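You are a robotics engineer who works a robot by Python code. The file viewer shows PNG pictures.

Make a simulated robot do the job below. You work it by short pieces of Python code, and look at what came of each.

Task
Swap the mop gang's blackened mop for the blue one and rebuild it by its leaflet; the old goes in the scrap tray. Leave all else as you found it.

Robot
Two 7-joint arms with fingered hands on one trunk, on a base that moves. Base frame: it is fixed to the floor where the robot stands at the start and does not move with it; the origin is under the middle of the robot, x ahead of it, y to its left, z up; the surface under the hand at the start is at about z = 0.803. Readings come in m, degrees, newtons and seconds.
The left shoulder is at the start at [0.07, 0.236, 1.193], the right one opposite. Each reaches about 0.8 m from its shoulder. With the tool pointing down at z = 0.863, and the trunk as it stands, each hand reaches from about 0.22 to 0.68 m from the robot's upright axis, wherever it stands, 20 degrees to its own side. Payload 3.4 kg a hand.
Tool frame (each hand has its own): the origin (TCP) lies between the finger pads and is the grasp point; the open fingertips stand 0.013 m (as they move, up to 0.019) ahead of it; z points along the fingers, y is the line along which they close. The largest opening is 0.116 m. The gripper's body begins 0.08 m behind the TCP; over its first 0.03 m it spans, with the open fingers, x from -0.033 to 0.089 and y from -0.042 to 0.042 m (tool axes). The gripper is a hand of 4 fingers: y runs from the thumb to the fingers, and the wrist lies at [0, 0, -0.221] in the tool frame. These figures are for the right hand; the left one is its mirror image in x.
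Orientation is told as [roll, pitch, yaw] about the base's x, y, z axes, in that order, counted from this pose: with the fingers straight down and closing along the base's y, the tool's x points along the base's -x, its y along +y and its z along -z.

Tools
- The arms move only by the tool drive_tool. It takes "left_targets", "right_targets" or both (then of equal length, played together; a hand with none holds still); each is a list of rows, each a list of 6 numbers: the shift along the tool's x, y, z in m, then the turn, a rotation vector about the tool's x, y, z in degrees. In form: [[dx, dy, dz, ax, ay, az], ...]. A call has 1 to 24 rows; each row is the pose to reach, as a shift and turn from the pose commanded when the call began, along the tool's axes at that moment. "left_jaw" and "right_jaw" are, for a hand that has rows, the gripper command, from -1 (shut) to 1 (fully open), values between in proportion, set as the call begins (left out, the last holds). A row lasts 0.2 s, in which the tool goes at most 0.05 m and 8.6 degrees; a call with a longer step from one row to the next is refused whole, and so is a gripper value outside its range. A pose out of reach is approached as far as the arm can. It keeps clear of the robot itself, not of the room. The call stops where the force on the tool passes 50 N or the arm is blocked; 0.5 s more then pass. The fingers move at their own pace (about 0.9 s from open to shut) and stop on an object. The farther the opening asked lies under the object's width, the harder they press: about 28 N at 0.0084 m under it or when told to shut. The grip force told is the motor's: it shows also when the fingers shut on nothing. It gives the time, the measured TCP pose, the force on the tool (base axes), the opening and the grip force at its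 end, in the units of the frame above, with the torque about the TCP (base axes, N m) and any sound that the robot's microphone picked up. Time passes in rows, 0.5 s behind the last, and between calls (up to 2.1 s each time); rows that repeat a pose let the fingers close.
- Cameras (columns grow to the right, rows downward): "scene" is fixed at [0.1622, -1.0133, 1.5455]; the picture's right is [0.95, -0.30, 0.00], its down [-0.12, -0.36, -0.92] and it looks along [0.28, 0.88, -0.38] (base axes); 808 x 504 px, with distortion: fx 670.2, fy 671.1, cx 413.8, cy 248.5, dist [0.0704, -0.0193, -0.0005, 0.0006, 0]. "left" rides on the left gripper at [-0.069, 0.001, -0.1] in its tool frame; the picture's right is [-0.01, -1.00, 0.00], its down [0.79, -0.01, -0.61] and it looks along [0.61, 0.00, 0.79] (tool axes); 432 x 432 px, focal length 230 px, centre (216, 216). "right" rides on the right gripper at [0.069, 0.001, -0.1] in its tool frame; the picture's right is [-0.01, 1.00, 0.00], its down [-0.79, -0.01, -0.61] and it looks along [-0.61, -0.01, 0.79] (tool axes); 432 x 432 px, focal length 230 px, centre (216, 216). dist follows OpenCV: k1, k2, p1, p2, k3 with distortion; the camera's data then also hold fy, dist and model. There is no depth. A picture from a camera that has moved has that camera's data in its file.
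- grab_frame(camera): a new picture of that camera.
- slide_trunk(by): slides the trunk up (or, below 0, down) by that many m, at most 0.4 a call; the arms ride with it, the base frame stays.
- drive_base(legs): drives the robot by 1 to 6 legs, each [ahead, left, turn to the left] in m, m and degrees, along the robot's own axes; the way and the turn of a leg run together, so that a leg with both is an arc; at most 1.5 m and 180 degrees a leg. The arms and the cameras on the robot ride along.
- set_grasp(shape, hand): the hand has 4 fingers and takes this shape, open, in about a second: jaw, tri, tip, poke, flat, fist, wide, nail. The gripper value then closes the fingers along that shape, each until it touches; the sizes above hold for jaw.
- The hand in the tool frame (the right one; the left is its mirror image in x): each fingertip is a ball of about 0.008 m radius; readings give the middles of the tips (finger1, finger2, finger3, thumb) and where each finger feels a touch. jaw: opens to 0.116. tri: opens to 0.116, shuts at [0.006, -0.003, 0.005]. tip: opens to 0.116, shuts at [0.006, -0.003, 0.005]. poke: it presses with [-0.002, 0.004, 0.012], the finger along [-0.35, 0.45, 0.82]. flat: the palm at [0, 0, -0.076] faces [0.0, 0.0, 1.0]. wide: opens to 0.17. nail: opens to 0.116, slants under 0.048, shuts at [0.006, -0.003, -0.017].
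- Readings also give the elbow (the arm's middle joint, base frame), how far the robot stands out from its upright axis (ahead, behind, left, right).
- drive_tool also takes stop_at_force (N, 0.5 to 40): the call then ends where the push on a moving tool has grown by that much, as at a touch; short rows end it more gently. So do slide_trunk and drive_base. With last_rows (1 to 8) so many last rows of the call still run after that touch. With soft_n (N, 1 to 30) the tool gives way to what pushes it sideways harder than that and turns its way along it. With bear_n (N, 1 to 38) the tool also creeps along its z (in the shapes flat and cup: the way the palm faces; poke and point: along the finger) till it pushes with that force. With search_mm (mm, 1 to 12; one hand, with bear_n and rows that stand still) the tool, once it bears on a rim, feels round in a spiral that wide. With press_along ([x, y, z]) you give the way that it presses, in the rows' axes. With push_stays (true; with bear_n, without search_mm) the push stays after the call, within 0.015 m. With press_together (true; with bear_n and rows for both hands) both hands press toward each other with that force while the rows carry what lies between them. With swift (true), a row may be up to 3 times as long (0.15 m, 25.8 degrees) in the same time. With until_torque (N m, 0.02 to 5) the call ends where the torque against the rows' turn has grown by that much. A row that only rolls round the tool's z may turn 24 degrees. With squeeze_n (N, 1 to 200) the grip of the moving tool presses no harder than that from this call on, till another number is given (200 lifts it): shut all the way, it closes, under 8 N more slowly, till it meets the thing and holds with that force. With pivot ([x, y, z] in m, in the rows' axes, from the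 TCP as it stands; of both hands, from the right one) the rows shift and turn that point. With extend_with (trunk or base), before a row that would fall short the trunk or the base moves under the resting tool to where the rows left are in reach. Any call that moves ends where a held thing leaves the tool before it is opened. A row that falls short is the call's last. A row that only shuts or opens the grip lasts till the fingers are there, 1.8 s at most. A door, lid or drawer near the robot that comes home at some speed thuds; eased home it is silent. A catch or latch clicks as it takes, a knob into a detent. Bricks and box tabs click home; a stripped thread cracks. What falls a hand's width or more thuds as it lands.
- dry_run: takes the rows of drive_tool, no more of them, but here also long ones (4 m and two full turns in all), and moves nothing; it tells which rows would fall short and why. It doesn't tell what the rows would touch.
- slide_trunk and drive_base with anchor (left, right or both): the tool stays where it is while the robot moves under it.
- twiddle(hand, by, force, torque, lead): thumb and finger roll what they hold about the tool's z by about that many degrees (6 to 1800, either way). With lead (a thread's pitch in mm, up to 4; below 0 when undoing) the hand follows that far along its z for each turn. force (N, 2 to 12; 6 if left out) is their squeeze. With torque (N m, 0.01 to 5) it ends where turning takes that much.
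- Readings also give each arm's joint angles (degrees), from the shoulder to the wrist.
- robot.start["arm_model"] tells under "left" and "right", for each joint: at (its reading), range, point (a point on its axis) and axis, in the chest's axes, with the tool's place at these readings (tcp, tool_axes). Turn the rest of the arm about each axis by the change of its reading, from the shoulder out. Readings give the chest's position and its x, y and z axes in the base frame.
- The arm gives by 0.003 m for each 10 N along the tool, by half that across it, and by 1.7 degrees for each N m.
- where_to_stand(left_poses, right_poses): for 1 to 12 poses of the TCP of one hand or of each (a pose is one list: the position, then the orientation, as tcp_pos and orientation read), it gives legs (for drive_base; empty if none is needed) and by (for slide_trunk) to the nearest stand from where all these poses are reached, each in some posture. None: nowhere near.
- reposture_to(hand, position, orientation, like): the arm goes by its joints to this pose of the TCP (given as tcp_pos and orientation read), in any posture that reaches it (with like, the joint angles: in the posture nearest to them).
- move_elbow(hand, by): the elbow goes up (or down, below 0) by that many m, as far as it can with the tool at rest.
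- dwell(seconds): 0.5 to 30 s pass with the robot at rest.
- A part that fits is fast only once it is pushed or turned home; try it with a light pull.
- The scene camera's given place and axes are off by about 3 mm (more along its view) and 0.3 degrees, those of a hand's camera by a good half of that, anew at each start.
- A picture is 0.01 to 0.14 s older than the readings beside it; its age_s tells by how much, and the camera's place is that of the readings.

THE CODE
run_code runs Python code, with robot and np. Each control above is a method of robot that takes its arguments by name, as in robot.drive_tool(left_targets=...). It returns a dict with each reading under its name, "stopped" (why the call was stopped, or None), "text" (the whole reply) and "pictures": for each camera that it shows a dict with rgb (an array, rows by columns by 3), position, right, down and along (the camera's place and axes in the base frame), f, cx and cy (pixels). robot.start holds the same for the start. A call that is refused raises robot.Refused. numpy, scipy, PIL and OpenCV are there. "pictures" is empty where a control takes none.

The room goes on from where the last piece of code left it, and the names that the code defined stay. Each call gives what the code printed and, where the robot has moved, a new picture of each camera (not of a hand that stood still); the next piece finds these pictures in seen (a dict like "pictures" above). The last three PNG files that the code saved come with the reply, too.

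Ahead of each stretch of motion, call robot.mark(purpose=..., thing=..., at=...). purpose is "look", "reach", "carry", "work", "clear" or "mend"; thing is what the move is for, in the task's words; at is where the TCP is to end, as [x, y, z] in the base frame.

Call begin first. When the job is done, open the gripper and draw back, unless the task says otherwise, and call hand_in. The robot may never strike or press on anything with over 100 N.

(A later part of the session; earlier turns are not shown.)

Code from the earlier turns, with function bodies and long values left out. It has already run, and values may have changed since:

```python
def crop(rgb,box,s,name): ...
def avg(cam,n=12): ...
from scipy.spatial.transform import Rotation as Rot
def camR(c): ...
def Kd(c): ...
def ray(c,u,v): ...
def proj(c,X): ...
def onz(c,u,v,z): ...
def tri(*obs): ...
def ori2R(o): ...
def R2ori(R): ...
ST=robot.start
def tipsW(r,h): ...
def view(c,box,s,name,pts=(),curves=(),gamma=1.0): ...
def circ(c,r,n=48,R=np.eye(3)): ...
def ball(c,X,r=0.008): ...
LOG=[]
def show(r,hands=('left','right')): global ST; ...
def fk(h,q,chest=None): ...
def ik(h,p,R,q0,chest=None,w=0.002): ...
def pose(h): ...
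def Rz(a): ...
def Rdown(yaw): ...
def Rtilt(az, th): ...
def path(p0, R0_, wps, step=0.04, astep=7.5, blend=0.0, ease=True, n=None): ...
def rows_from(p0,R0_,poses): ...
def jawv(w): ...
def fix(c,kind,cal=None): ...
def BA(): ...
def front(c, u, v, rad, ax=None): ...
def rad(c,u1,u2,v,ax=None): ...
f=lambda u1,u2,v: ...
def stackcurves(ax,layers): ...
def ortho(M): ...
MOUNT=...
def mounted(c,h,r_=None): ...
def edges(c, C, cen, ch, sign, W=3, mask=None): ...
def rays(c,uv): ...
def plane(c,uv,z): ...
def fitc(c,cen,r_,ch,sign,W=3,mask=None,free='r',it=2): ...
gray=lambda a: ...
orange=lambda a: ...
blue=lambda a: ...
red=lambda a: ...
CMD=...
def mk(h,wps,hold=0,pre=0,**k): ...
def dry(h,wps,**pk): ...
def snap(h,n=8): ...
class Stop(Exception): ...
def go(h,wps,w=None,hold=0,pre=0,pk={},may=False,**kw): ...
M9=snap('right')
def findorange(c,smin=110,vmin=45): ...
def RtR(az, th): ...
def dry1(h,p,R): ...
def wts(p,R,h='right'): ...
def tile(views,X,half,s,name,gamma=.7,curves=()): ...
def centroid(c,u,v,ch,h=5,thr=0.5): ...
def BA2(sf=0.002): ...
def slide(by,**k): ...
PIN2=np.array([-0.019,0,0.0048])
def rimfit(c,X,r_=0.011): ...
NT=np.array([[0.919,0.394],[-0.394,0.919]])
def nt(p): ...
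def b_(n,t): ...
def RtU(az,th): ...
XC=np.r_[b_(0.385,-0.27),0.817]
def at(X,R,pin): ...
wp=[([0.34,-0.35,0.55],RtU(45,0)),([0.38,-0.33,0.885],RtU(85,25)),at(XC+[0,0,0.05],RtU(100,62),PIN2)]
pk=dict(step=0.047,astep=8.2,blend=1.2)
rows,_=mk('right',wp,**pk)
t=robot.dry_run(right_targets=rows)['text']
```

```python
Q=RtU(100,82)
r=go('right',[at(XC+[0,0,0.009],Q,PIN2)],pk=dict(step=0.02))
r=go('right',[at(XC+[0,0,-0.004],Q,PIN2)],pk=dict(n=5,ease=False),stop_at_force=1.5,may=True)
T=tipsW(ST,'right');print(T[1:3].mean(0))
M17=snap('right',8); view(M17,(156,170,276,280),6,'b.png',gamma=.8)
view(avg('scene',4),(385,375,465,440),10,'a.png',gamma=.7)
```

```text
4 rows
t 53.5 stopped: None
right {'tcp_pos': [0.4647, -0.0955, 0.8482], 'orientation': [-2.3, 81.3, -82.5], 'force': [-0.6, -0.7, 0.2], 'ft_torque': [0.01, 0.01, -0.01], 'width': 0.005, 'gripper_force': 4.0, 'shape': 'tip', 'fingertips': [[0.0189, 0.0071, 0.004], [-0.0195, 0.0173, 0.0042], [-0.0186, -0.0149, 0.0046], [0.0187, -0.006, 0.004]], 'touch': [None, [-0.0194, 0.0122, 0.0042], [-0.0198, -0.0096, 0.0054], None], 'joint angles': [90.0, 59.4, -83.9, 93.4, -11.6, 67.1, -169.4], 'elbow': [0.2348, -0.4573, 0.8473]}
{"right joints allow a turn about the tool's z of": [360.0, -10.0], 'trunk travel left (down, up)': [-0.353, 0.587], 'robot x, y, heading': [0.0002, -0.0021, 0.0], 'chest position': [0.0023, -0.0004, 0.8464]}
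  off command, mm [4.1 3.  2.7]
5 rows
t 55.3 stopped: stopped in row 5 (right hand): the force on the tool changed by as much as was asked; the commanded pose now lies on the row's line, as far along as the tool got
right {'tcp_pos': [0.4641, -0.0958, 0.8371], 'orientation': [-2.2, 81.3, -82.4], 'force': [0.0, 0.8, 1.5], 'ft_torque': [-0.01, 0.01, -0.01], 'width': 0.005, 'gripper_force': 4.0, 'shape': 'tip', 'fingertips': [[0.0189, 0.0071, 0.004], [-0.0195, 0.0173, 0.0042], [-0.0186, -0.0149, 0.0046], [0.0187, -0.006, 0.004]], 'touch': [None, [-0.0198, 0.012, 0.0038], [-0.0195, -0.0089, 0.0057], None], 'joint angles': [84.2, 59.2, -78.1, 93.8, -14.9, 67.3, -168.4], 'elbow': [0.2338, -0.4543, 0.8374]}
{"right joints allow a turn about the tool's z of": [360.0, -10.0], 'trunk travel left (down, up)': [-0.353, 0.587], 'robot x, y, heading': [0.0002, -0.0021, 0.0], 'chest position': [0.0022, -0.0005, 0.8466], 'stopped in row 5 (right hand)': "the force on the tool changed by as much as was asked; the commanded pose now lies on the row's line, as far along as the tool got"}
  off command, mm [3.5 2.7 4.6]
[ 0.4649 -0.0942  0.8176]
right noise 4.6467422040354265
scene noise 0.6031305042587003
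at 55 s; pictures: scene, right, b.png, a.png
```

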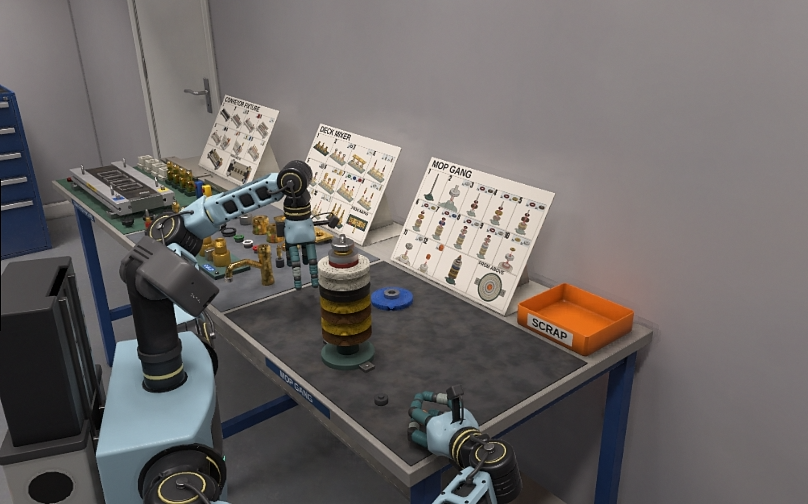

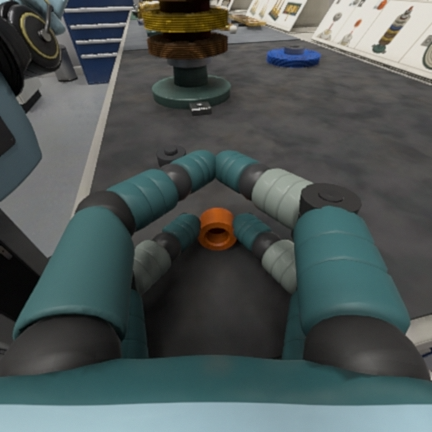

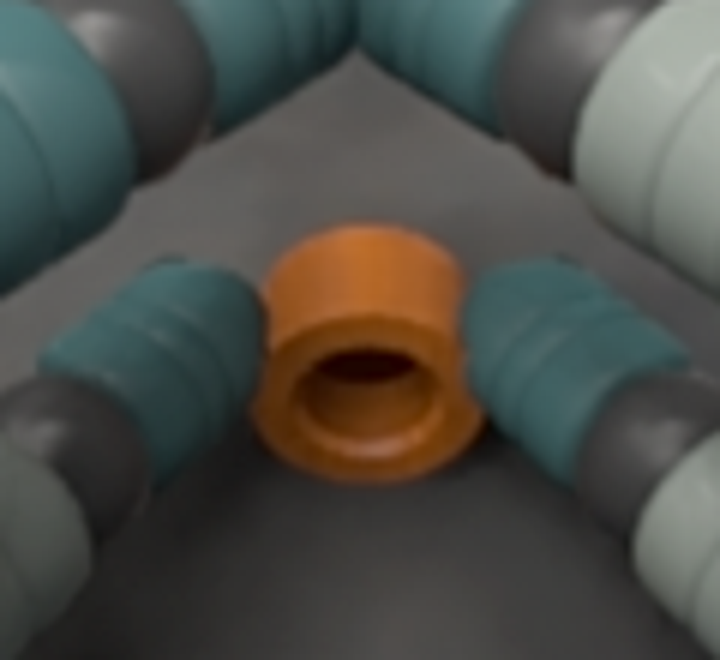

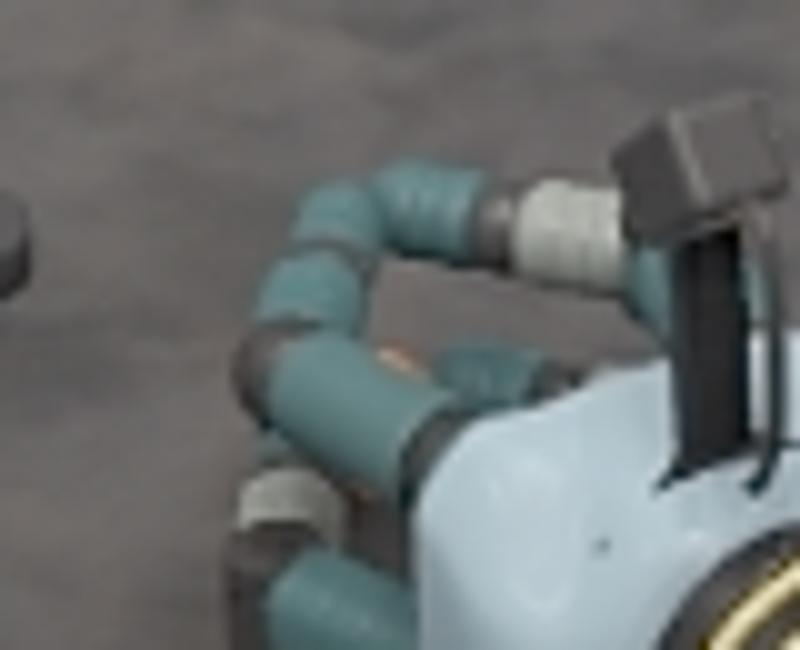

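```python
def arc(h,X,Rs,pin,**kw):
    p0,Q0=CMD[h]; ps=[at(X,R,pin) for R in Rs]; return run(h,ps,**kw)
def run(h,ps,w=None,may=False,**kw):
    p0,Q0=CMD[h]; a={h+'_targets':rows_from(p0,Q0,ps)}
    if w is not None: a[h+'_jaw']=jawv(w)
    r=robot.drive_tool(**a,**kw); print(len(ps),'rows'); show(r,(h,))
    print('  off command, mm',((pose(h)[0]-ps[-1][0])*1000).round(1))
    CMD[h]=ps[-1] if (r['stopped'] is None and not any(k in kw for k in('soft_n','bear_n'))) else pose(h)
    if r['stopped'] and not may: raise Stop(r['stopped'])
    return r
p,Q=CMD['right']; XC=p+Q@PIN2; print(XC)
def rotx(Q,a): return Q@Rot.from_euler('y',a,degrees=True).as_matrix()
print(R2ori(rotx(Q,81.3)),R2ori(rotx(Q,-81.3)))
r=go('right',[],w=0.030,pre=1)
M18=snap('right',8); view(M18,(156,170,276,280),6,'a.png',gamma=.8)
```

```text
[ 0.4637 -0.094   0.8176]
[-179.6514   17.3934   99.8789] [ -0.3327   0.0063 -80.2253]
1 rows
t 56.2 stopped: None
right {'tcp_pos': [0.4637, -0.0963, 0.8366], 'orientation': [-2.4, 81.3, -82.6], 'force': [0.2, 0.5, -0.4], 'mean force': [-0.16, -0.11, 0.37], 'ft_torque': [0.0, -0.03, 0.01], 'width': 0.0298, 'gripper_force': 0.1, 'shape': 'tip', 'fingertips': [[0.019, 0.0236, 0.0058], [-0.0183, 0.0228, 0.0048], [-0.0188, -0.0218, 0.0055], [0.0205, -0.0233, 0.0046]], 'joint angles': [84.1, 59.4, -78.1, 93.9, -14.9, 67.3, -168.5], 'elbow': [0.2323, -0.4553, 0.8372]}
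{"right joints allow a turn about the tool's z of": [360.0, -10.0], 'trunk travel left (down, up)': [-0.353, 0.587], 'robot x, y, heading': [0.0002, -0.0021, 0.0], 'chest position': [0.0022, -0.0004, 0.8466]}
  off command, mm [-0.4 -0.5 -0.5]
right noise 5.695003615247172
at 56 s; pictures: scene, right, a.png
```

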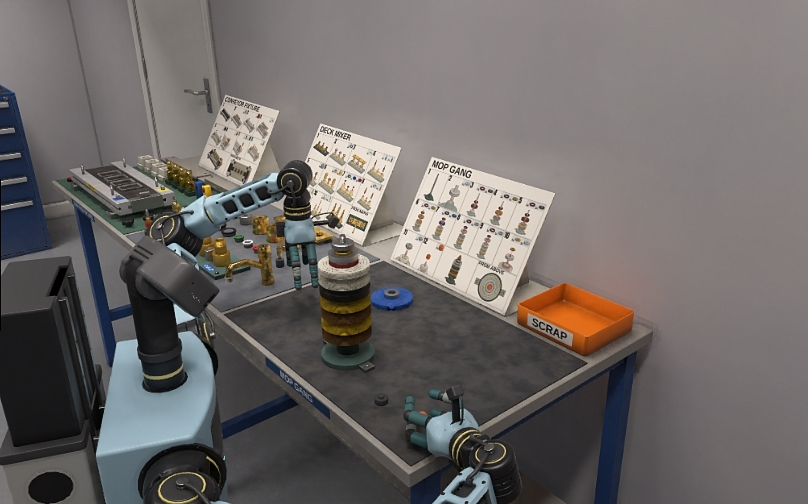

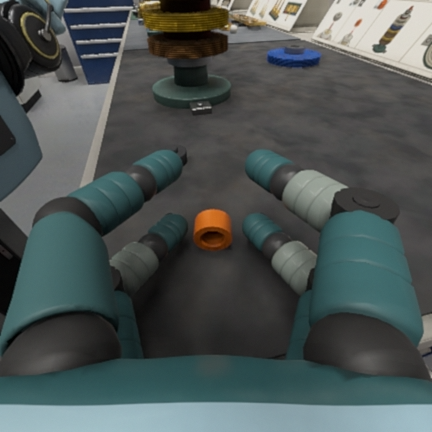

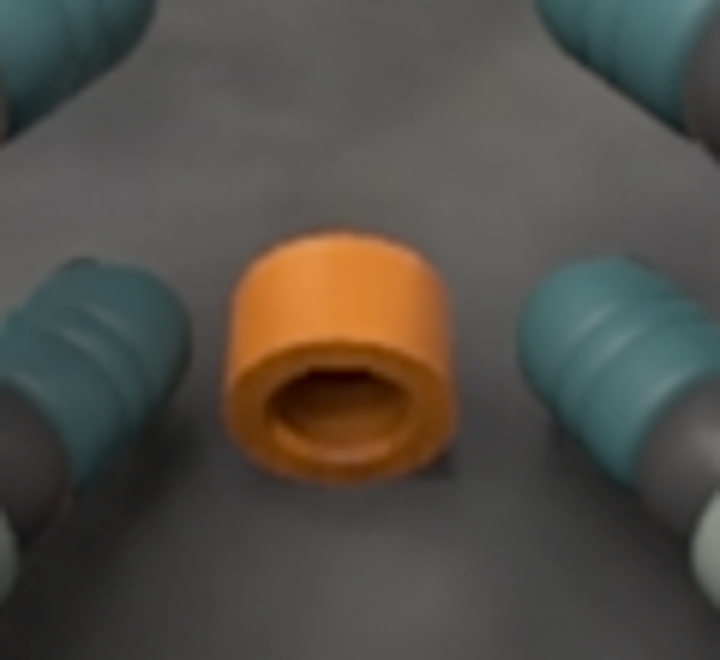

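```python
p,Q=CMD['right']; s=np.cumsum([.6]+[1]*9+[.6]);s/=s[-1]
ps=[at(XC+[0,-0.0005*x,0.003*np.sin(np.pi*x)],rotx(Q,-81.3*x),PIN2) for x in s]
t=robot.dry_run(right_targets=rows_from(p,Q,ps))['text'];print(t)
if t.startswith('every'):
    r=run('right',ps)
    M19=snap('right',8);T=tipsW(ST,'right');print(T[1:3].mean(0))
    ax=np.r_[np.cos(np.radians(100)),np.sin(np.radians(100)),0]; Rc=np.c_[np.cross([0,0,1],ax),[0,0,1],ax]
    view(M19,(156,170,276,280),8,'a.png',gamma=.8,pts=T,curves=[circ(XC+ax*d,.011,40,Rc) for d in(-0.008,0.005)])
```

```text
every row is in reach
right fingertips at the last pose, as now bent (base frame): [[0.479, -0.053, 0.817], [0.486, -0.09, 0.817], [0.44, -0.098, 0.817], [0.434, -0.061, 0.817]]
11 rows
t 59.0 stopped: None
right {'tcp_pos': [0.4602, -0.0743, 0.8235], 'orientation': [-0.1, 0.0, -80.2], 'force': [0.5, -0.3, -0.8], 'ft_torque': [0.03, -0.01, 0.03], 'width': 0.0301, 'gripper_force': 0.0, 'shape': 'tip', 'fingertips': [[0.019, 0.0236, 0.0058], [-0.0183, 0.0228, 0.0048], [-0.0188, -0.0218, 0.0055], [0.0205, -0.0233, 0.0046]], 'joint angles': [123.1, 24.5, -97.9, 85.0, -60.6, 98.6, -129.1], 'elbow': [0.2926, -0.3234, 0.9837]}
{"right joints allow a turn about the tool's z of": [320.0, -40.0], 'trunk travel left (down, up)': [-0.353, 0.587], 'robot x, y, heading': [0.0002, -0.0021, 0.0], 'chest position': [0.001, 0.0009, 0.8469]}
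  off command, mm [-0.3  1.4  1.1]
right noise 3.809222233970539
[ 0.4638 -0.0925  0.8183]
at 59 s; pictures: scene, right, a.png
```

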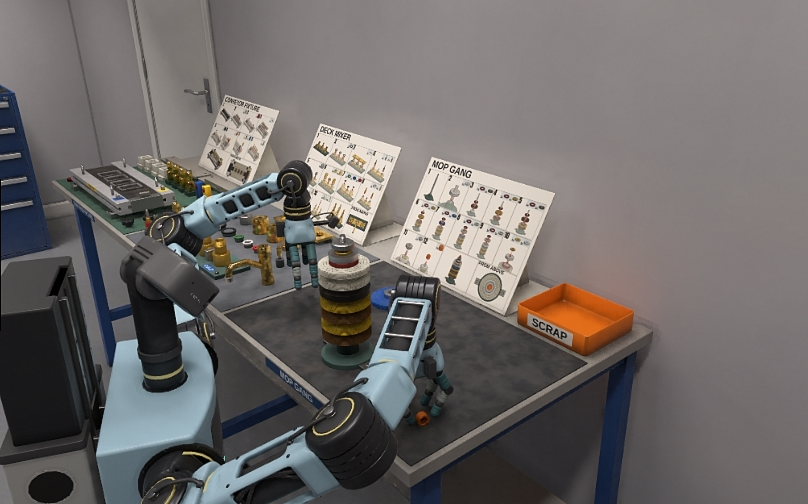

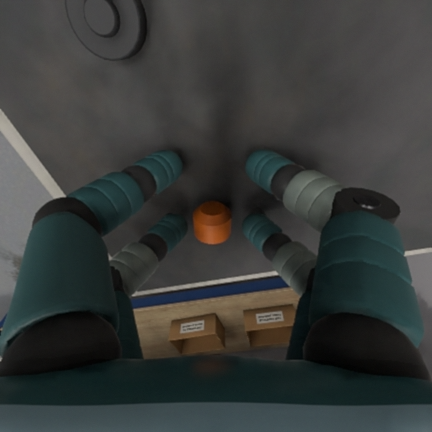

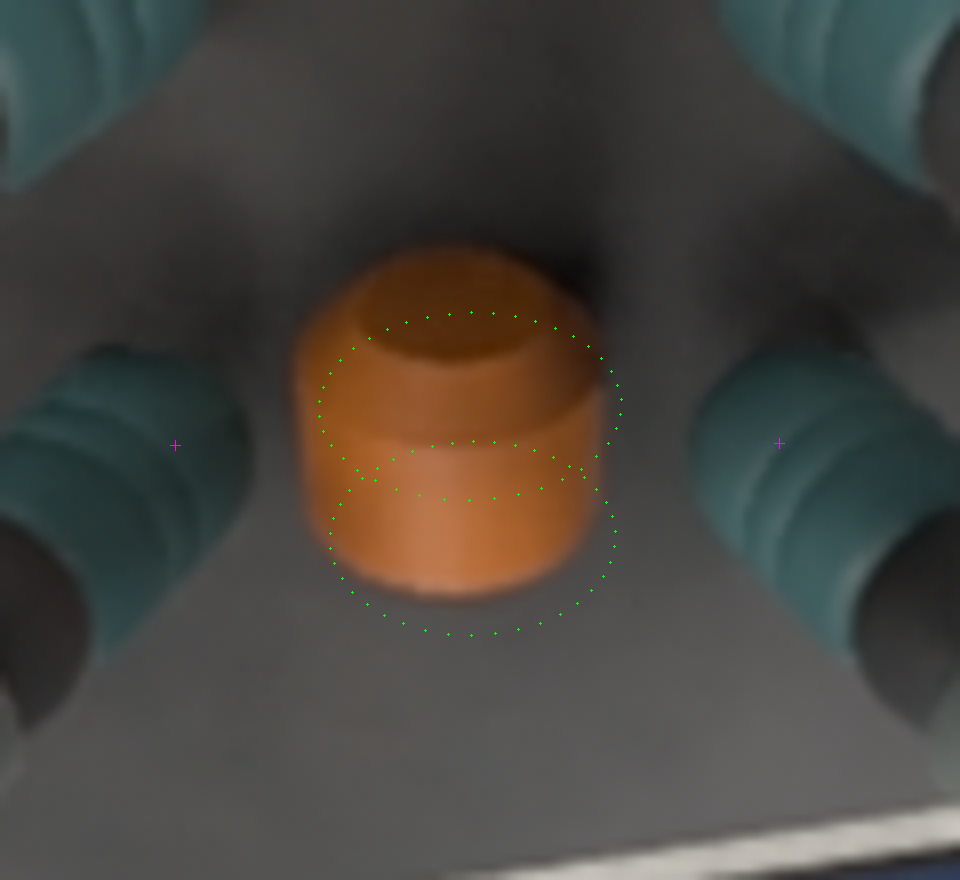

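```python
p,Q=CMD['right']
r=go('right',[(p+ax*0.0025+[-0.001,0,-0.0005],Q)],w=0.0,hold=1,squeeze_n=4)
M20=snap('right',8);T=tipsW(ST,'right');print(T[1:3].mean(0))
view(M20,(156,170,276,280),8,'a.png',gamma=.8,pts=T)
```

```text
2 rows
t 60.8 stopped: None
right {'tcp_pos': [0.459, -0.0733, 0.8217], 'orientation': [-0.1, 0.1, -80.2], 'force': [0.1, 0.0, 1.7], 'ft_torque': [-0.02, -0.01, 0.0], 'width': 0.0045, 'gripper_force': 4.1, 'shape': 'tip', 'fingertips': [[0.0193, 0.0049, 0.0039], [-0.0191, 0.0165, 0.0052], [-0.0187, -0.0162, 0.0052], [0.0187, -0.0064, 0.0044]], 'touch': [None, [-0.0185, 0.0108, 0.006], [-0.0189, -0.0102, 0.0057], None], 'joint angles': [123.0, 24.3, -97.8, 85.2, -60.6, 98.5, -128.8], 'elbow': [0.2934, -0.3233, 0.9856]}
{"right joints allow a turn about the tool's z of": [320.0, -40.0], 'trunk travel left (down, up)': [-0.353, 0.587], 'robot x, y, heading': [0.0002, -0.0021, 0.0], 'chest position': [0.001, 0.0009, 0.8469]}
  off command, mm [-0.  -0.  -0.2]
right noise 2.4954060535703824
[ 0.4624 -0.0919  0.8165]
at 61 s; pictures: scene, right, a.png
```

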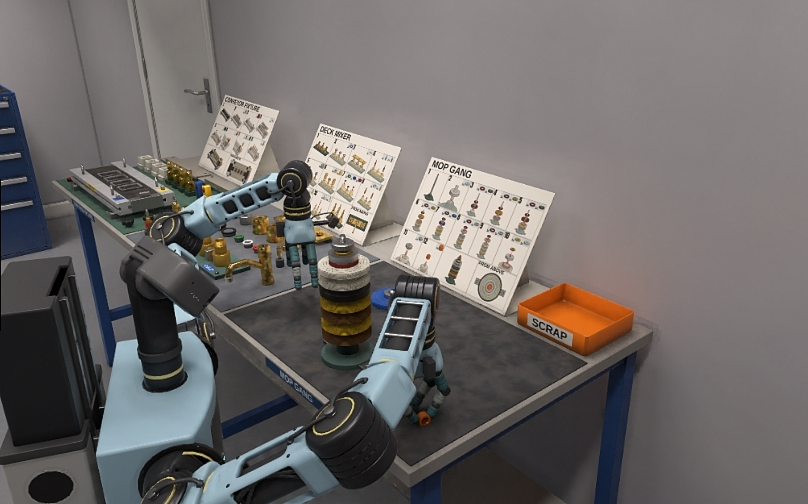

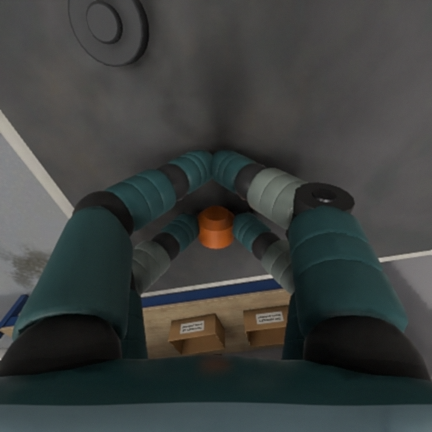

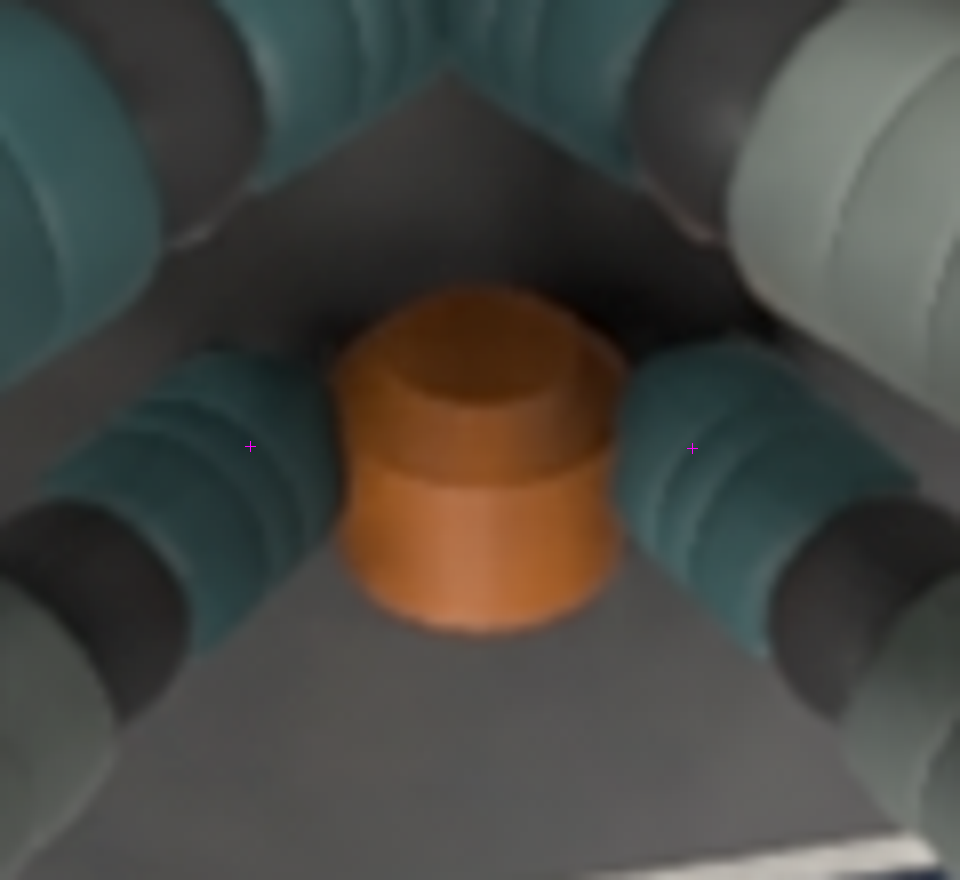

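```python
p,Q=CMD['right']; X=p+Q@PIN2; s=np.cumsum([.3]+[1]*10+[.5]);s/=s[-1]
ps=[at(X+[0,0,min(0.012,0.004+0.05*x)-0.005*x**3],rotx(Q,81.3*x),PIN2) for x in s]
r=run('right',ps)
p,Q=CMD['right']
r=go('right',[(p+[0,0,-0.015],Q)],pk=dict(n=5,ease=False),stop_at_force=1.5,may=True)
T=tipsW(ST,'right');print(T[1:3].mean(0))
M21=snap('right',8); view(M21,(156,170,276,280),8,'a.png',gamma=.8)
```

```text
12 rows
t 64.1 stopped: None
right {'tcp_pos': [0.4614, -0.0948, 0.8426], 'orientation': [-1.3, 81.7, -81.4], 'force': [-0.2, 0.3, 0.1], 'ft_torque': [-0.02, 0.01, 0.03], 'width': 0.0042, 'gripper_force': 3.8, 'shape': 'tip', 'fingertips': [[0.0194, 0.0045, 0.0045], [-0.0191, 0.0165, 0.0052], [-0.0187, -0.0162, 0.0052], [0.0187, -0.0064, 0.0044]], 'touch': [None, [-0.0182, 0.0119, 0.0059], [-0.019, -0.0095, 0.006], None], 'joint angles': [83.3, 59.3, -76.3, 94.2, -15.5, 67.4, -167.5], 'elbow': [0.2362, -0.4599, 0.8344]}
{"right joints allow a turn about the tool's z of": [360.0, -10.0], 'trunk travel left (down, up)': [-0.353, 0.587], 'robot x, y, heading': [0.0002, -0.0021, 0.0], 'chest position': [0.0019, 0.0021, 0.8478]}
  off command, mm [-1.3 -1.  -1. ]
5 rows
t 65.8 stopped: stopped in row 5 (right hand): the force on the tool changed by as much as was asked; the commanded pose now lies on the row's line, as far along as the tool got
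right {'tcp_pos': [0.461, -0.0944, 0.8316], 'orientation': [-1.5, 81.7, -81.5], 'force': [-0.8, -0.4, 1.0], 'ft_torque': [0.02, -0.02, -0.02], 'width': 0.0042, 'gripper_force': 4.3, 'shape': 'tip', 'fingertips': [[0.0194, 0.0045, 0.0045], [-0.0191, 0.0165, 0.0052], [-0.0187, -0.0162, 0.0052], [0.0187, -0.0064, 0.0044]], 'touch': [None, [-0.0188, 0.0111, 0.0061], [-0.0188, -0.0109, 0.0063], None], 'joint angles': [81.8, 59.3, -76.3, 94.6, -15.9, 67.0, -168.7], 'elbow': [0.2338, -0.4586, 0.8304]}
{"right joints allow a turn about the tool's z of": [360.0, -30.0], 'trunk travel left (down, up)': [-0.354, 0.586], 'robot x, y, heading': [0.0002, -0.0021, 0.0], 'chest position': [0.0019, 0.002, 0.8478], 'stopped in row 5 (right hand)': "the force on the tool changed by as much as was asked; the commanded pose now lies on the row's line, as far along as the tool got"}
  off command, mm [-1.7 -0.6  3. ]
[ 0.4607 -0.092   0.8121]
right noise 3.9544552548778364
at 66 s; pictures: scene, right, a.png
```

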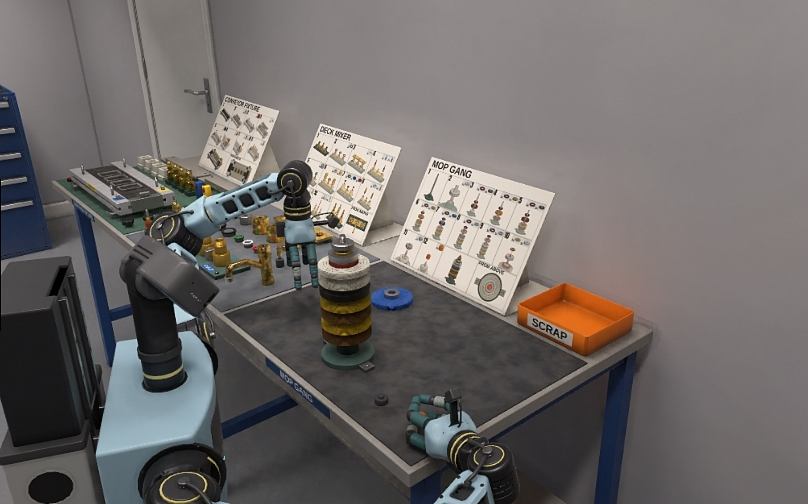

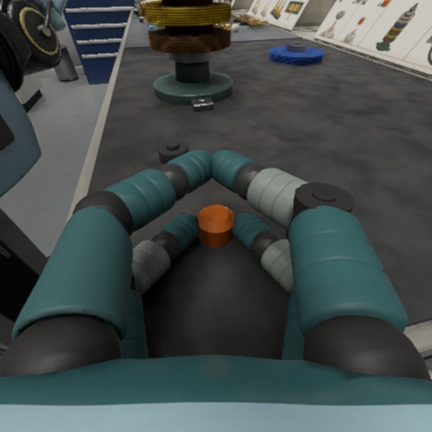

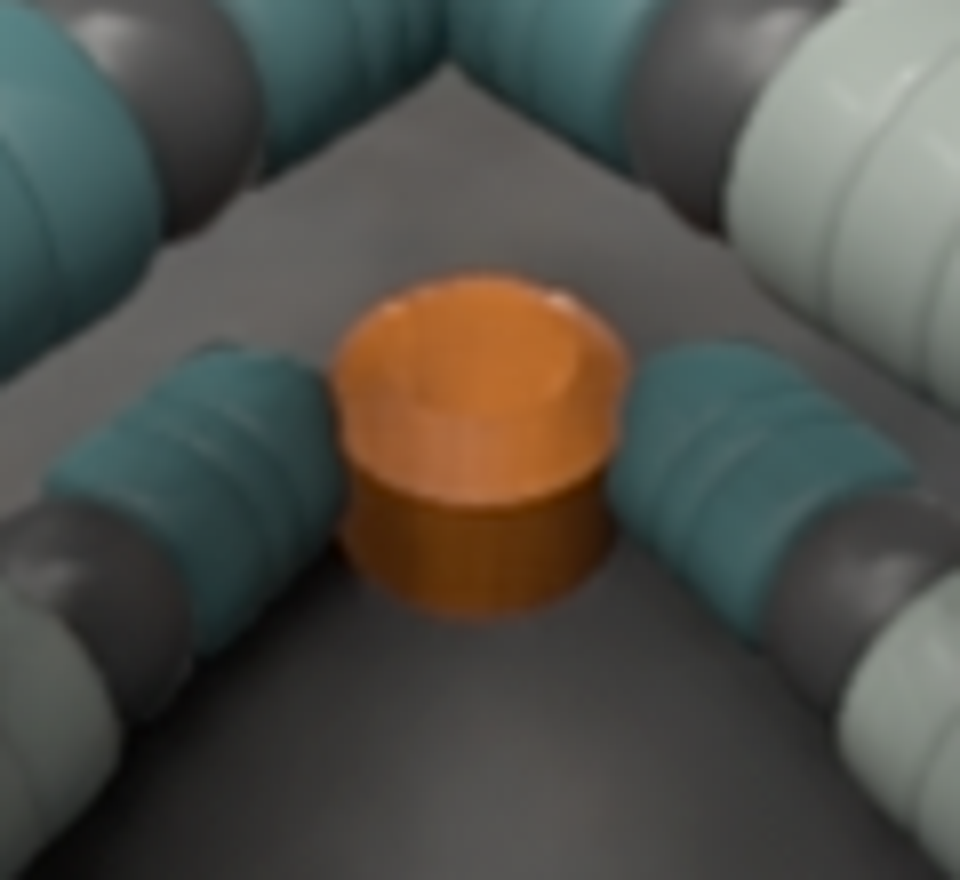

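```python
robot.mark(purpose='clear',thing='orange cap',at=[0.461,-0.094,1.18])
r=go('right',[],w=0.066,pre=1,squeeze_n=200)
M22=snap('right',6); view(M22,(156,170,276,280),5,'a.png',gamma=.8)
slide(0.347)
AXR=np.array([0.3848,0.1642])
wp=[(np.r_[AXR,1.115],Rdown(200))]
rows,_=mk('right',wp,astep=8.2);print(len(rows),robot.dry_run(right_targets=rows)['text'])
```

```text
1 rows
t 66.9 stopped: None
right {'tcp_pos': [0.4609, -0.094, 0.8316], 'orientation': [-1.6, 81.5, -81.6], 'force': [0.3, 0.4, 0.4], 'mean force': [-0.03, -0.13, 0.52], 'ft_torque': [0.01, -0.01, 0.03], 'width': 0.0651, 'gripper_force': 0.0, 'shape': 'tip', 'fingertips': [[0.0189, 0.0409, 0.0053], [-0.0189, 0.0399, 0.0056], [-0.0192, -0.0403, 0.0052], [0.0186, -0.0412, 0.0051]], 'joint angles': [81.8, 59.3, -76.3, 94.6, -15.9, 67.0, -168.7], 'elbow': [0.2338, -0.4586, 0.8304]}
{"right joints allow a turn about the tool's z of": [360.0, -30.0], 'trunk travel left (down, up)': [-0.354, 0.586], 'robot x, y, heading': [0.0002, -0.0021, 0.0], 'chest position': [0.0019, 0.0021, 0.8478]}
  off command, mm [-0.1  0.4  0. ]
right noise 4.055801733903244
t 71.7 stopped: None
left {'tcp_pos': [0.3332, 0.3961, 1.2459], 'orientation': [0.0, 0.1, 0.2], 'force': [0.1, -0.1, 0.6], 'ft_torque': [0.03, 0.04, -0.02], 'width': 0.116, 'gripper_force': 0.1, 'shape': 'jaw', 'fingertips': [[-0.0194, 0.0667, 0.0046], [0.0186, 0.066, 0.0043], [0.0192, -0.066, 0.0047], [-0.0192, -0.0665, 0.005]], 'joint angles': [12.1, 117.6, 20.2, 101.6, -53.7, 113.1, -68.5], 'elbow': [0.0645, 0.4721, 1.3311]}
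right {'tcp_pos': [0.4607, -0.095, 1.1778], 'orientation': [-1.7, 81.6, -81.9], 'force': [-0.9, 0.0, 0.1], 'ft_torque': [0.0, -0.05, 0.02], 'width': 0.0655, 'gripper_force': 0.1, 'shape': 'tip', 'fingertips': [[0.0189, 0.0409, 0.0053], [-0.0189, 0.0399, 0.0056], [-0.019, -0.0406, 0.0053], [0.0186, -0.0412, 0.0051]], 'joint angles': [81.9, 59.6, -76.8, 94.7, -15.6, 66.9, -169.0], 'elbow': [0.2311, -0.4587, 1.1754]}
{'trunk travel left (down, up)': [-0.701, 0.239], 'robot x, y, heading': [0.0002, -0.0021, 0.0], 'chest position': [0.003, 0.0002, 1.1943]}
right off [-0.3 -0.6 -0.8]
left off [ 0.6 -1.3  1.4]
15 every row is in reach
right fingertips at the last pose, as now bent (base frame): [[0.418, 0.133, 1.11], [0.382, 0.121, 1.11], [0.354, 0.198, 1.109], [0.39, 0.21, 1.109]]
at 72 s; pictures: scene, right, left, a.png
```

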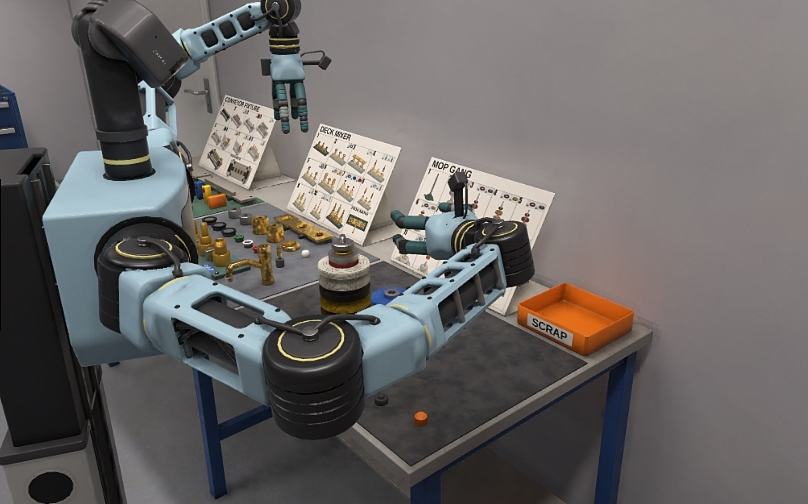

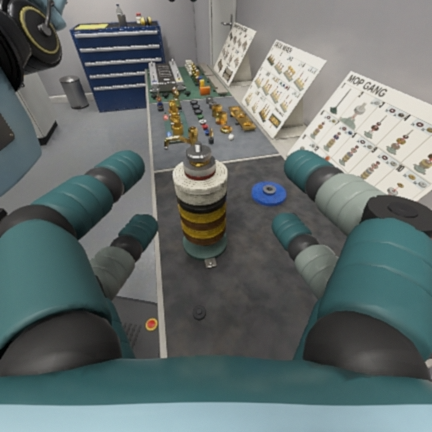

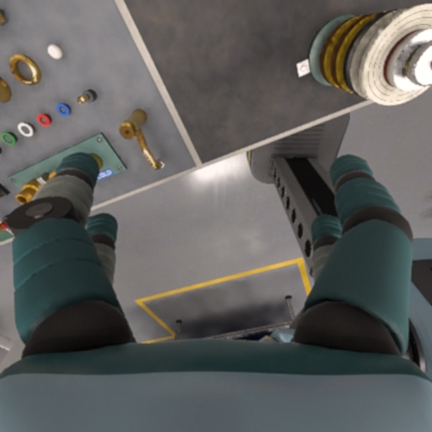

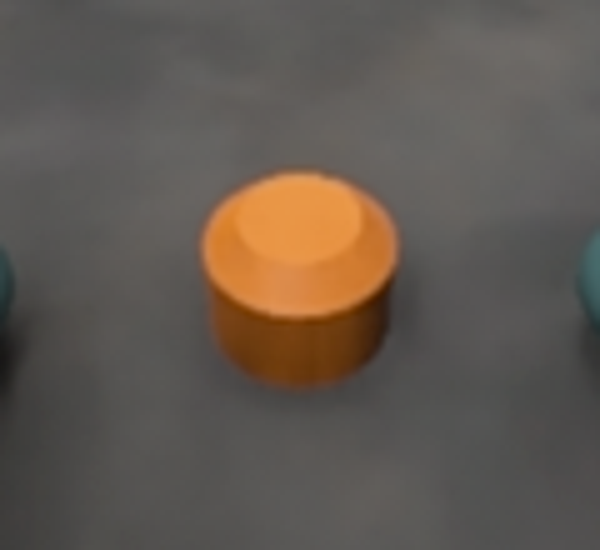

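```python
M23=snap('right',10); view(M23,(165,135,240,220),12,'a.png',gamma=.8)
wp=[(np.r_[AXR,1.10],Rdown(170))]
robot.mark(purpose='reach',thing='nut',at=[0.385,0.164,1.057])
rows,_=mk('right',wp,astep=8.2);t=robot.dry_run(right_targets=rows)['text'];print(len(rows),t)
if t.startswith('every'):
    r=go('right',wp,w=0.058,pk=dict(astep=8.2))
    M24=snap('right',10)
    print(fitc(M24,[*AXR,1.0138],.0506,gray,-1,W=5),fitc(M24,[*AXR,1.0138],.0506,gray,-1,W=5,free='z'))
    view(M24,(126,60,306,240),6,'b.png',curves=stackcurves(AXR,[(1.075,.0055),(1.060,.0215),(1.039,.0285),(1.0138,.0506)]),gamma=.8)
```

```text
right noise 3.9009990878582372
17 every row is in reach
right fingertips at the last pose, as now bent (base frame): [[0.398, 0.122, 1.095], [0.361, 0.129, 1.094], [0.375, 0.209, 1.094], [0.412, 0.202, 1.095]]
17 rows
t 76.2 stopped: None
right {'tcp_pos': [0.3876, 0.1652, 1.098], 'orientation': [0.3, 0.3, 170.0], 'force': [0.1, -0.5, -0.5], 'ft_torque': [-0.05, 0.01, 0.0], 'width': 0.0574, 'gripper_force': 0.0, 'shape': 'tip', 'fingertips': [[0.0183, 0.037, 0.0036], [-0.019, 0.0371, 0.0043], [-0.0189, -0.0374, 0.0045], [0.0201, -0.0373, 0.0053]], 'joint angles': [114.1, -16.8, -92.7, 62.6, -65.4, 92.3, -0.6], 'elbow': [0.3015, -0.132, 1.2958]}
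{"right joints allow a turn about the tool's z of": [120.0, -170.0], 'trunk travel left (down, up)': [-0.701, 0.239], 'robot x, y, heading': [0.0002, -0.0021, 0.0], 'chest position': [0.0027, 0.0026, 1.1954]}
  off command, mm [ 2.8  1.  -2. ]
right noise 3.5826634248631213
(array([0.3876, 0.165 , 1.0138]), 0.0505, 118, 0.11) (array([0.3874, 0.165 , 1.0134]), 0.0506, 118, 0.11)
at 76 s; pictures: scene, right, a.png, b.png
```

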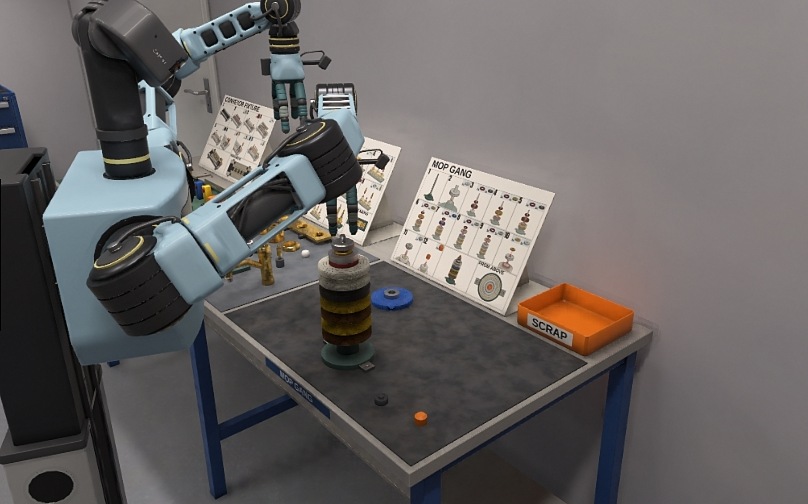

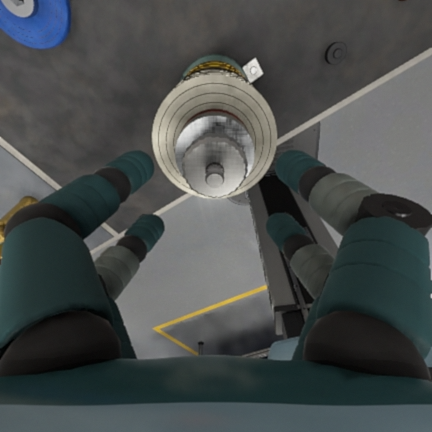

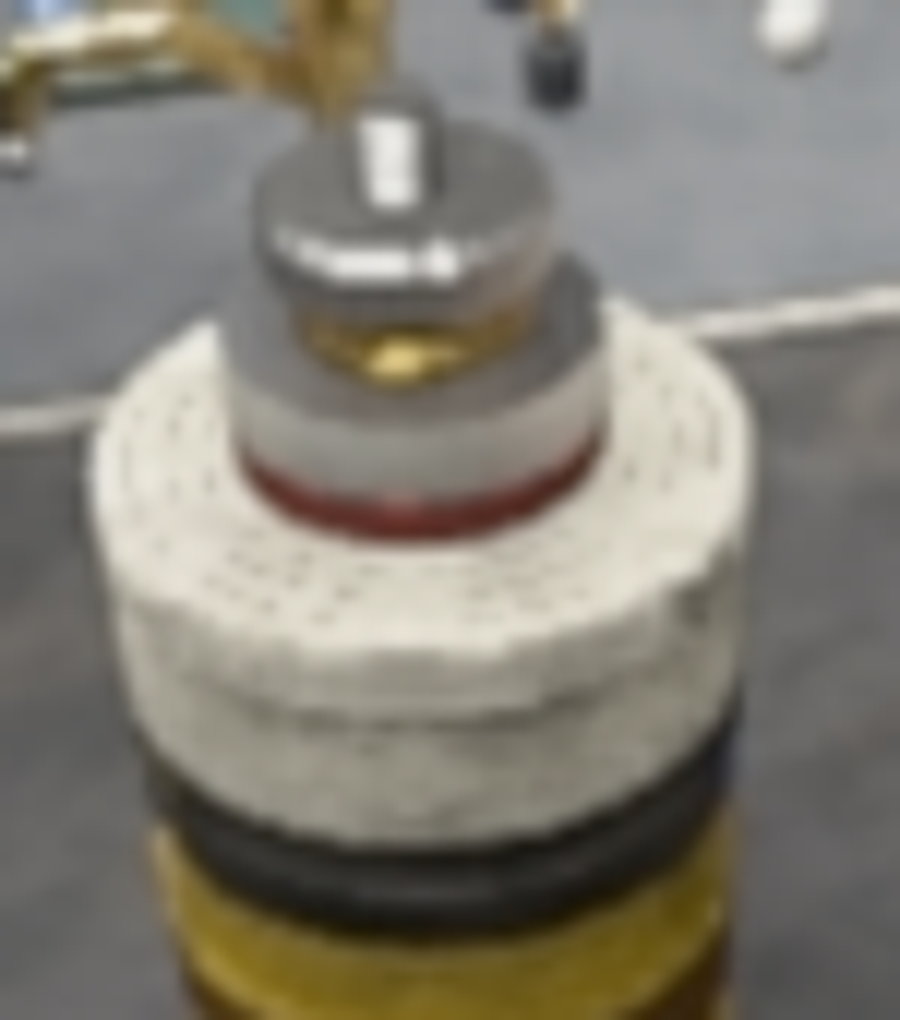

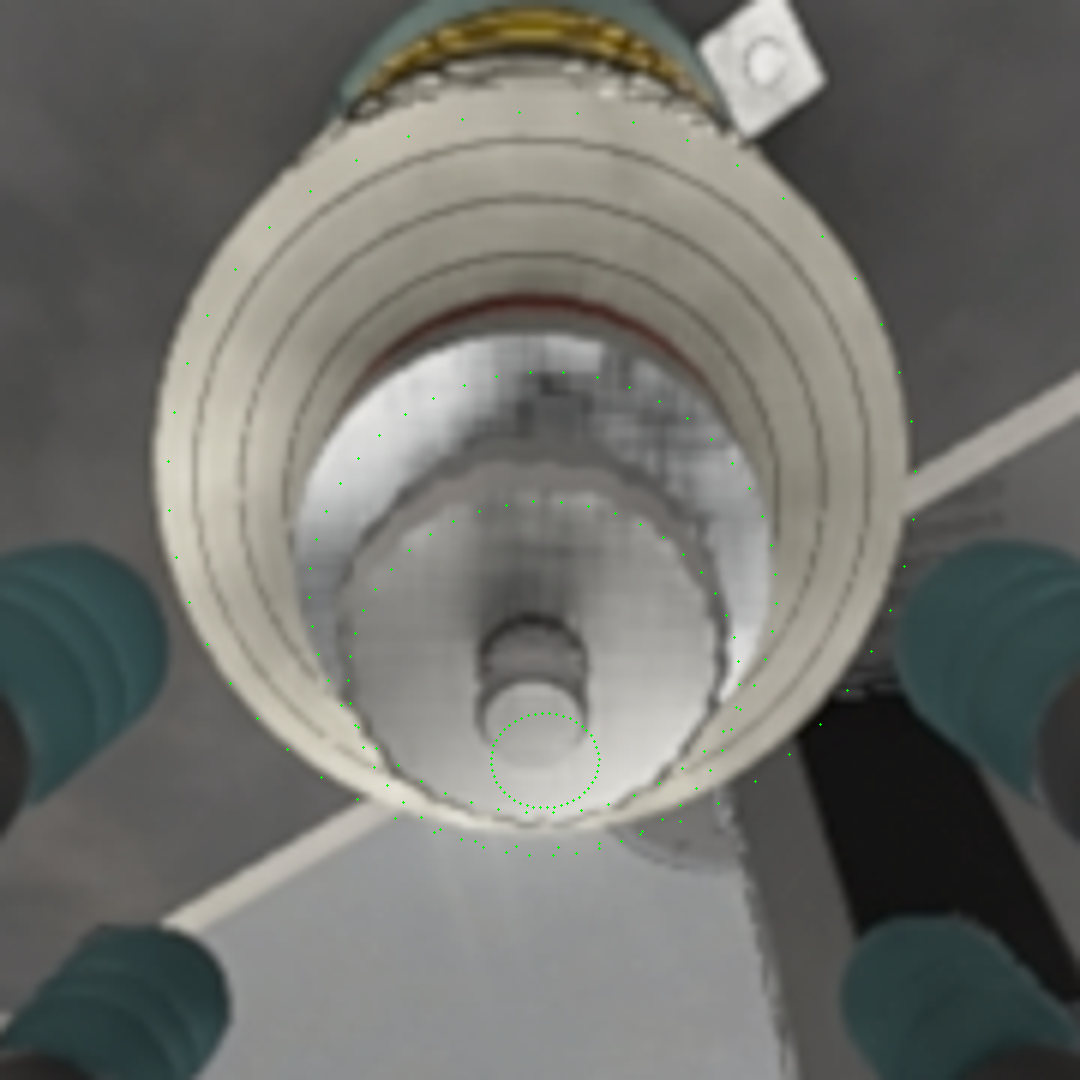

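```python
t_,M_=MOUNT['right']; MOUNT['right']=(t_+[-0.0015,0,0.003],M_)
AXR=np.array([0.3856,0.165])
p,Q=CMD['right']; pm=pose('right')[0]
r=go('right',[(p+np.r_[AXR,1.057]-pm+[0.0005,0,-0.001],Q)],pk=dict(step=0.02))
M25=snap('right',6); print(fitc(M25,[*AXR,1.0108],.0506,gray,-1,W=5,free='z'))
view(M25,(126,90,306,270),5,'b.png',curves=stackcurves(AXR,[(1.071,.0055),(1.057,.0215),(1.036,.0285),(1.0108,.0506)]),gamma=.8,pts=tipsW(ST,'right'))
view(avg('scene',4),(310,205,380,270),14,'a.png',gamma=.7)
```

```text
4 rows
t 77.5 stopped: None
right {'tcp_pos': [0.3859, 0.1643, 1.0567], 'orientation': [0.2, 0.4, 170.0], 'force': [0.7, -0.6, 0.6], 'ft_torque': [0.02, -0.04, -0.02], 'width': 0.0574, 'gripper_force': 0.0, 'shape': 'tip', 'fingertips': [[0.0183, 0.037, 0.0036], [-0.019, 0.0371, 0.0043], [-0.0189, -0.0374, 0.0045], [0.0201, -0.0373, 0.0053]], 'joint angles': [110.6, -15.9, -95.7, 67.1, -67.8, 87.6, 1.6], 'elbow': [0.3113, -0.1367, 1.2837]}
{"right joints allow a turn about the tool's z of": [140.0, -170.0], 'trunk travel left (down, up)': [-0.701, 0.239], 'robot x, y, heading': [0.0002, -0.0021, 0.0], 'chest position': [0.0028, 0.0028, 1.1954]}
  off command, mm [ 2.6  0.3 -1.3]
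right noise 5.069013088028513
(array([0.3867, 0.1642, 1.0102]), 0.0506, 93, 0.14)
scene noise 0.6030688320650758
at 77 s; pictures: scene, right, b.png, a.png
```

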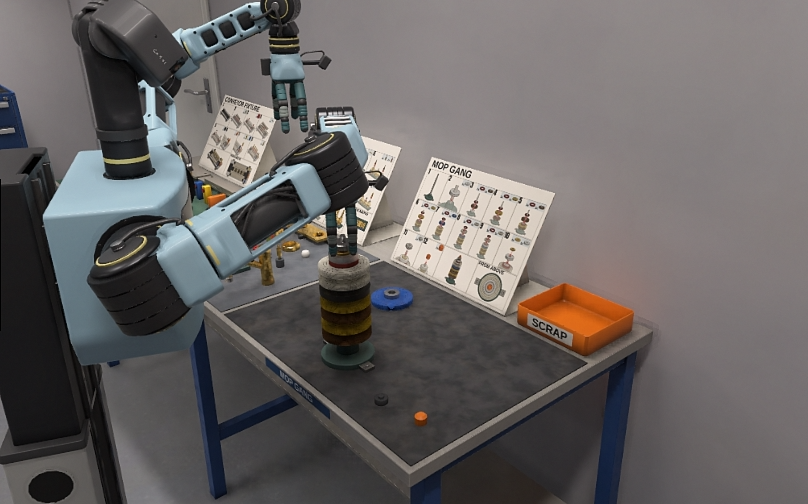

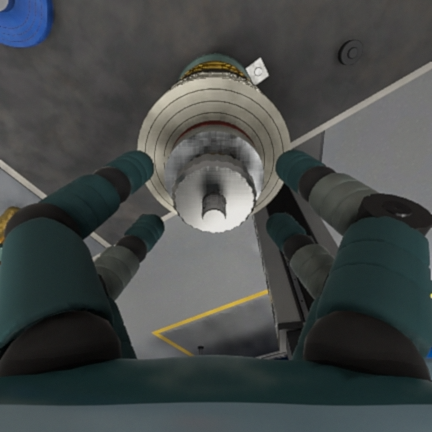

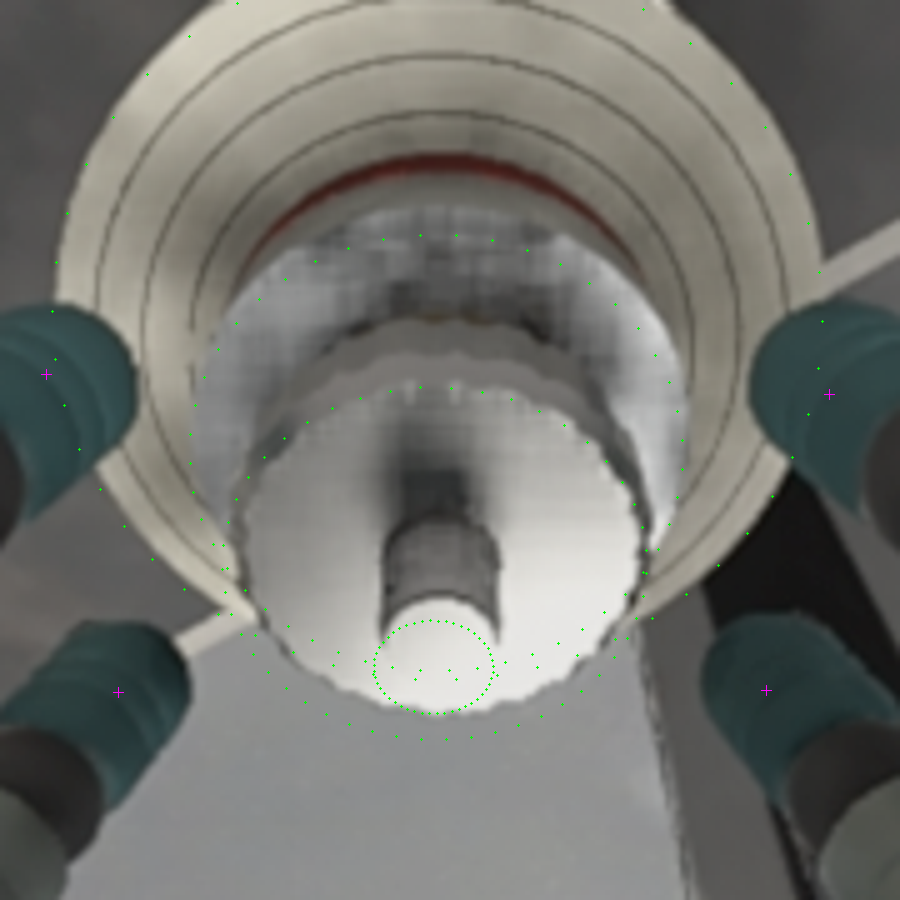

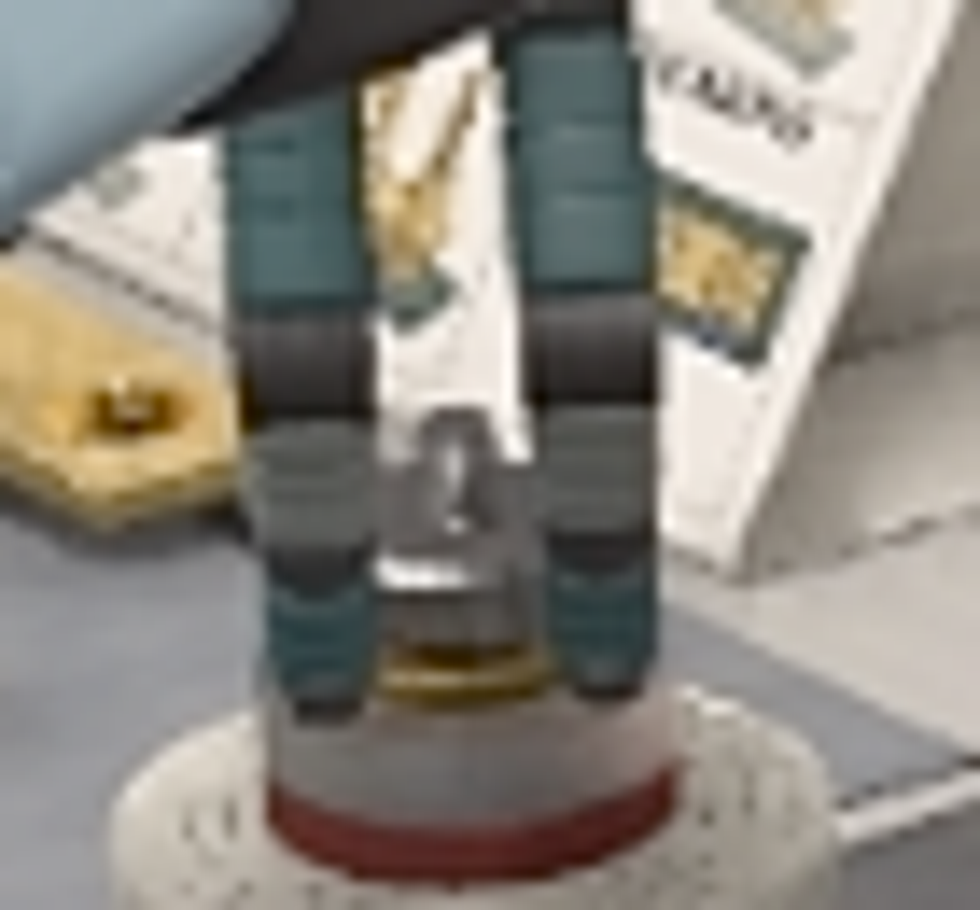

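```python
r=go('right',[],w=0.0,pre=1)
M26=snap('right',6)
view(M26,(126,90,306,270),5,'b.png',gamma=.8,pts=tipsW(ST,'right'))
```

```text
1 rows
t 79.8 stopped: None
right {'tcp_pos': [0.3844, 0.1649, 1.0565], 'orientation': [0.1, 0.2, 170.0], 'force': [0.5, 1.3, -1.2], 'mean force': [0.07, 0.24, 0.15], 'ft_torque': [-0.01, 0.05, -0.03], 'width': 0.0255, 'gripper_force': 28.4, 'shape': 'tip', 'fingertips': [[0.0191, 0.0189, 0.0042], [-0.0183, 0.0186, 0.0036], [-0.0194, -0.0181, 0.0036], [0.0201, -0.0192, 0.0022]], 'touch': [[0.0161, 0.0162, 0.0037], [-0.0152, 0.0155, 0.004], [-0.0155, -0.0152, 0.0046], [0.0166, -0.0147, 0.0026]], 'joint angles': [110.5, -15.9, -95.8, 67.2, -67.8, 87.5, 1.6], 'elbow': [0.3113, -0.1367, 1.2837]}
{"right joints allow a turn about the tool's z of": [140.0, -170.0], 'trunk travel left (down, up)': [-0.701, 0.239], 'robot x, y, heading': [0.0002, -0.0021, 0.0], 'chest position': [0.003, 0.0031, 1.1954]}
  off command, mm [ 1.1  0.9 -1.5]
right noise 2.6107061677928107
at 80 s; pictures: scene, right, b.png
```

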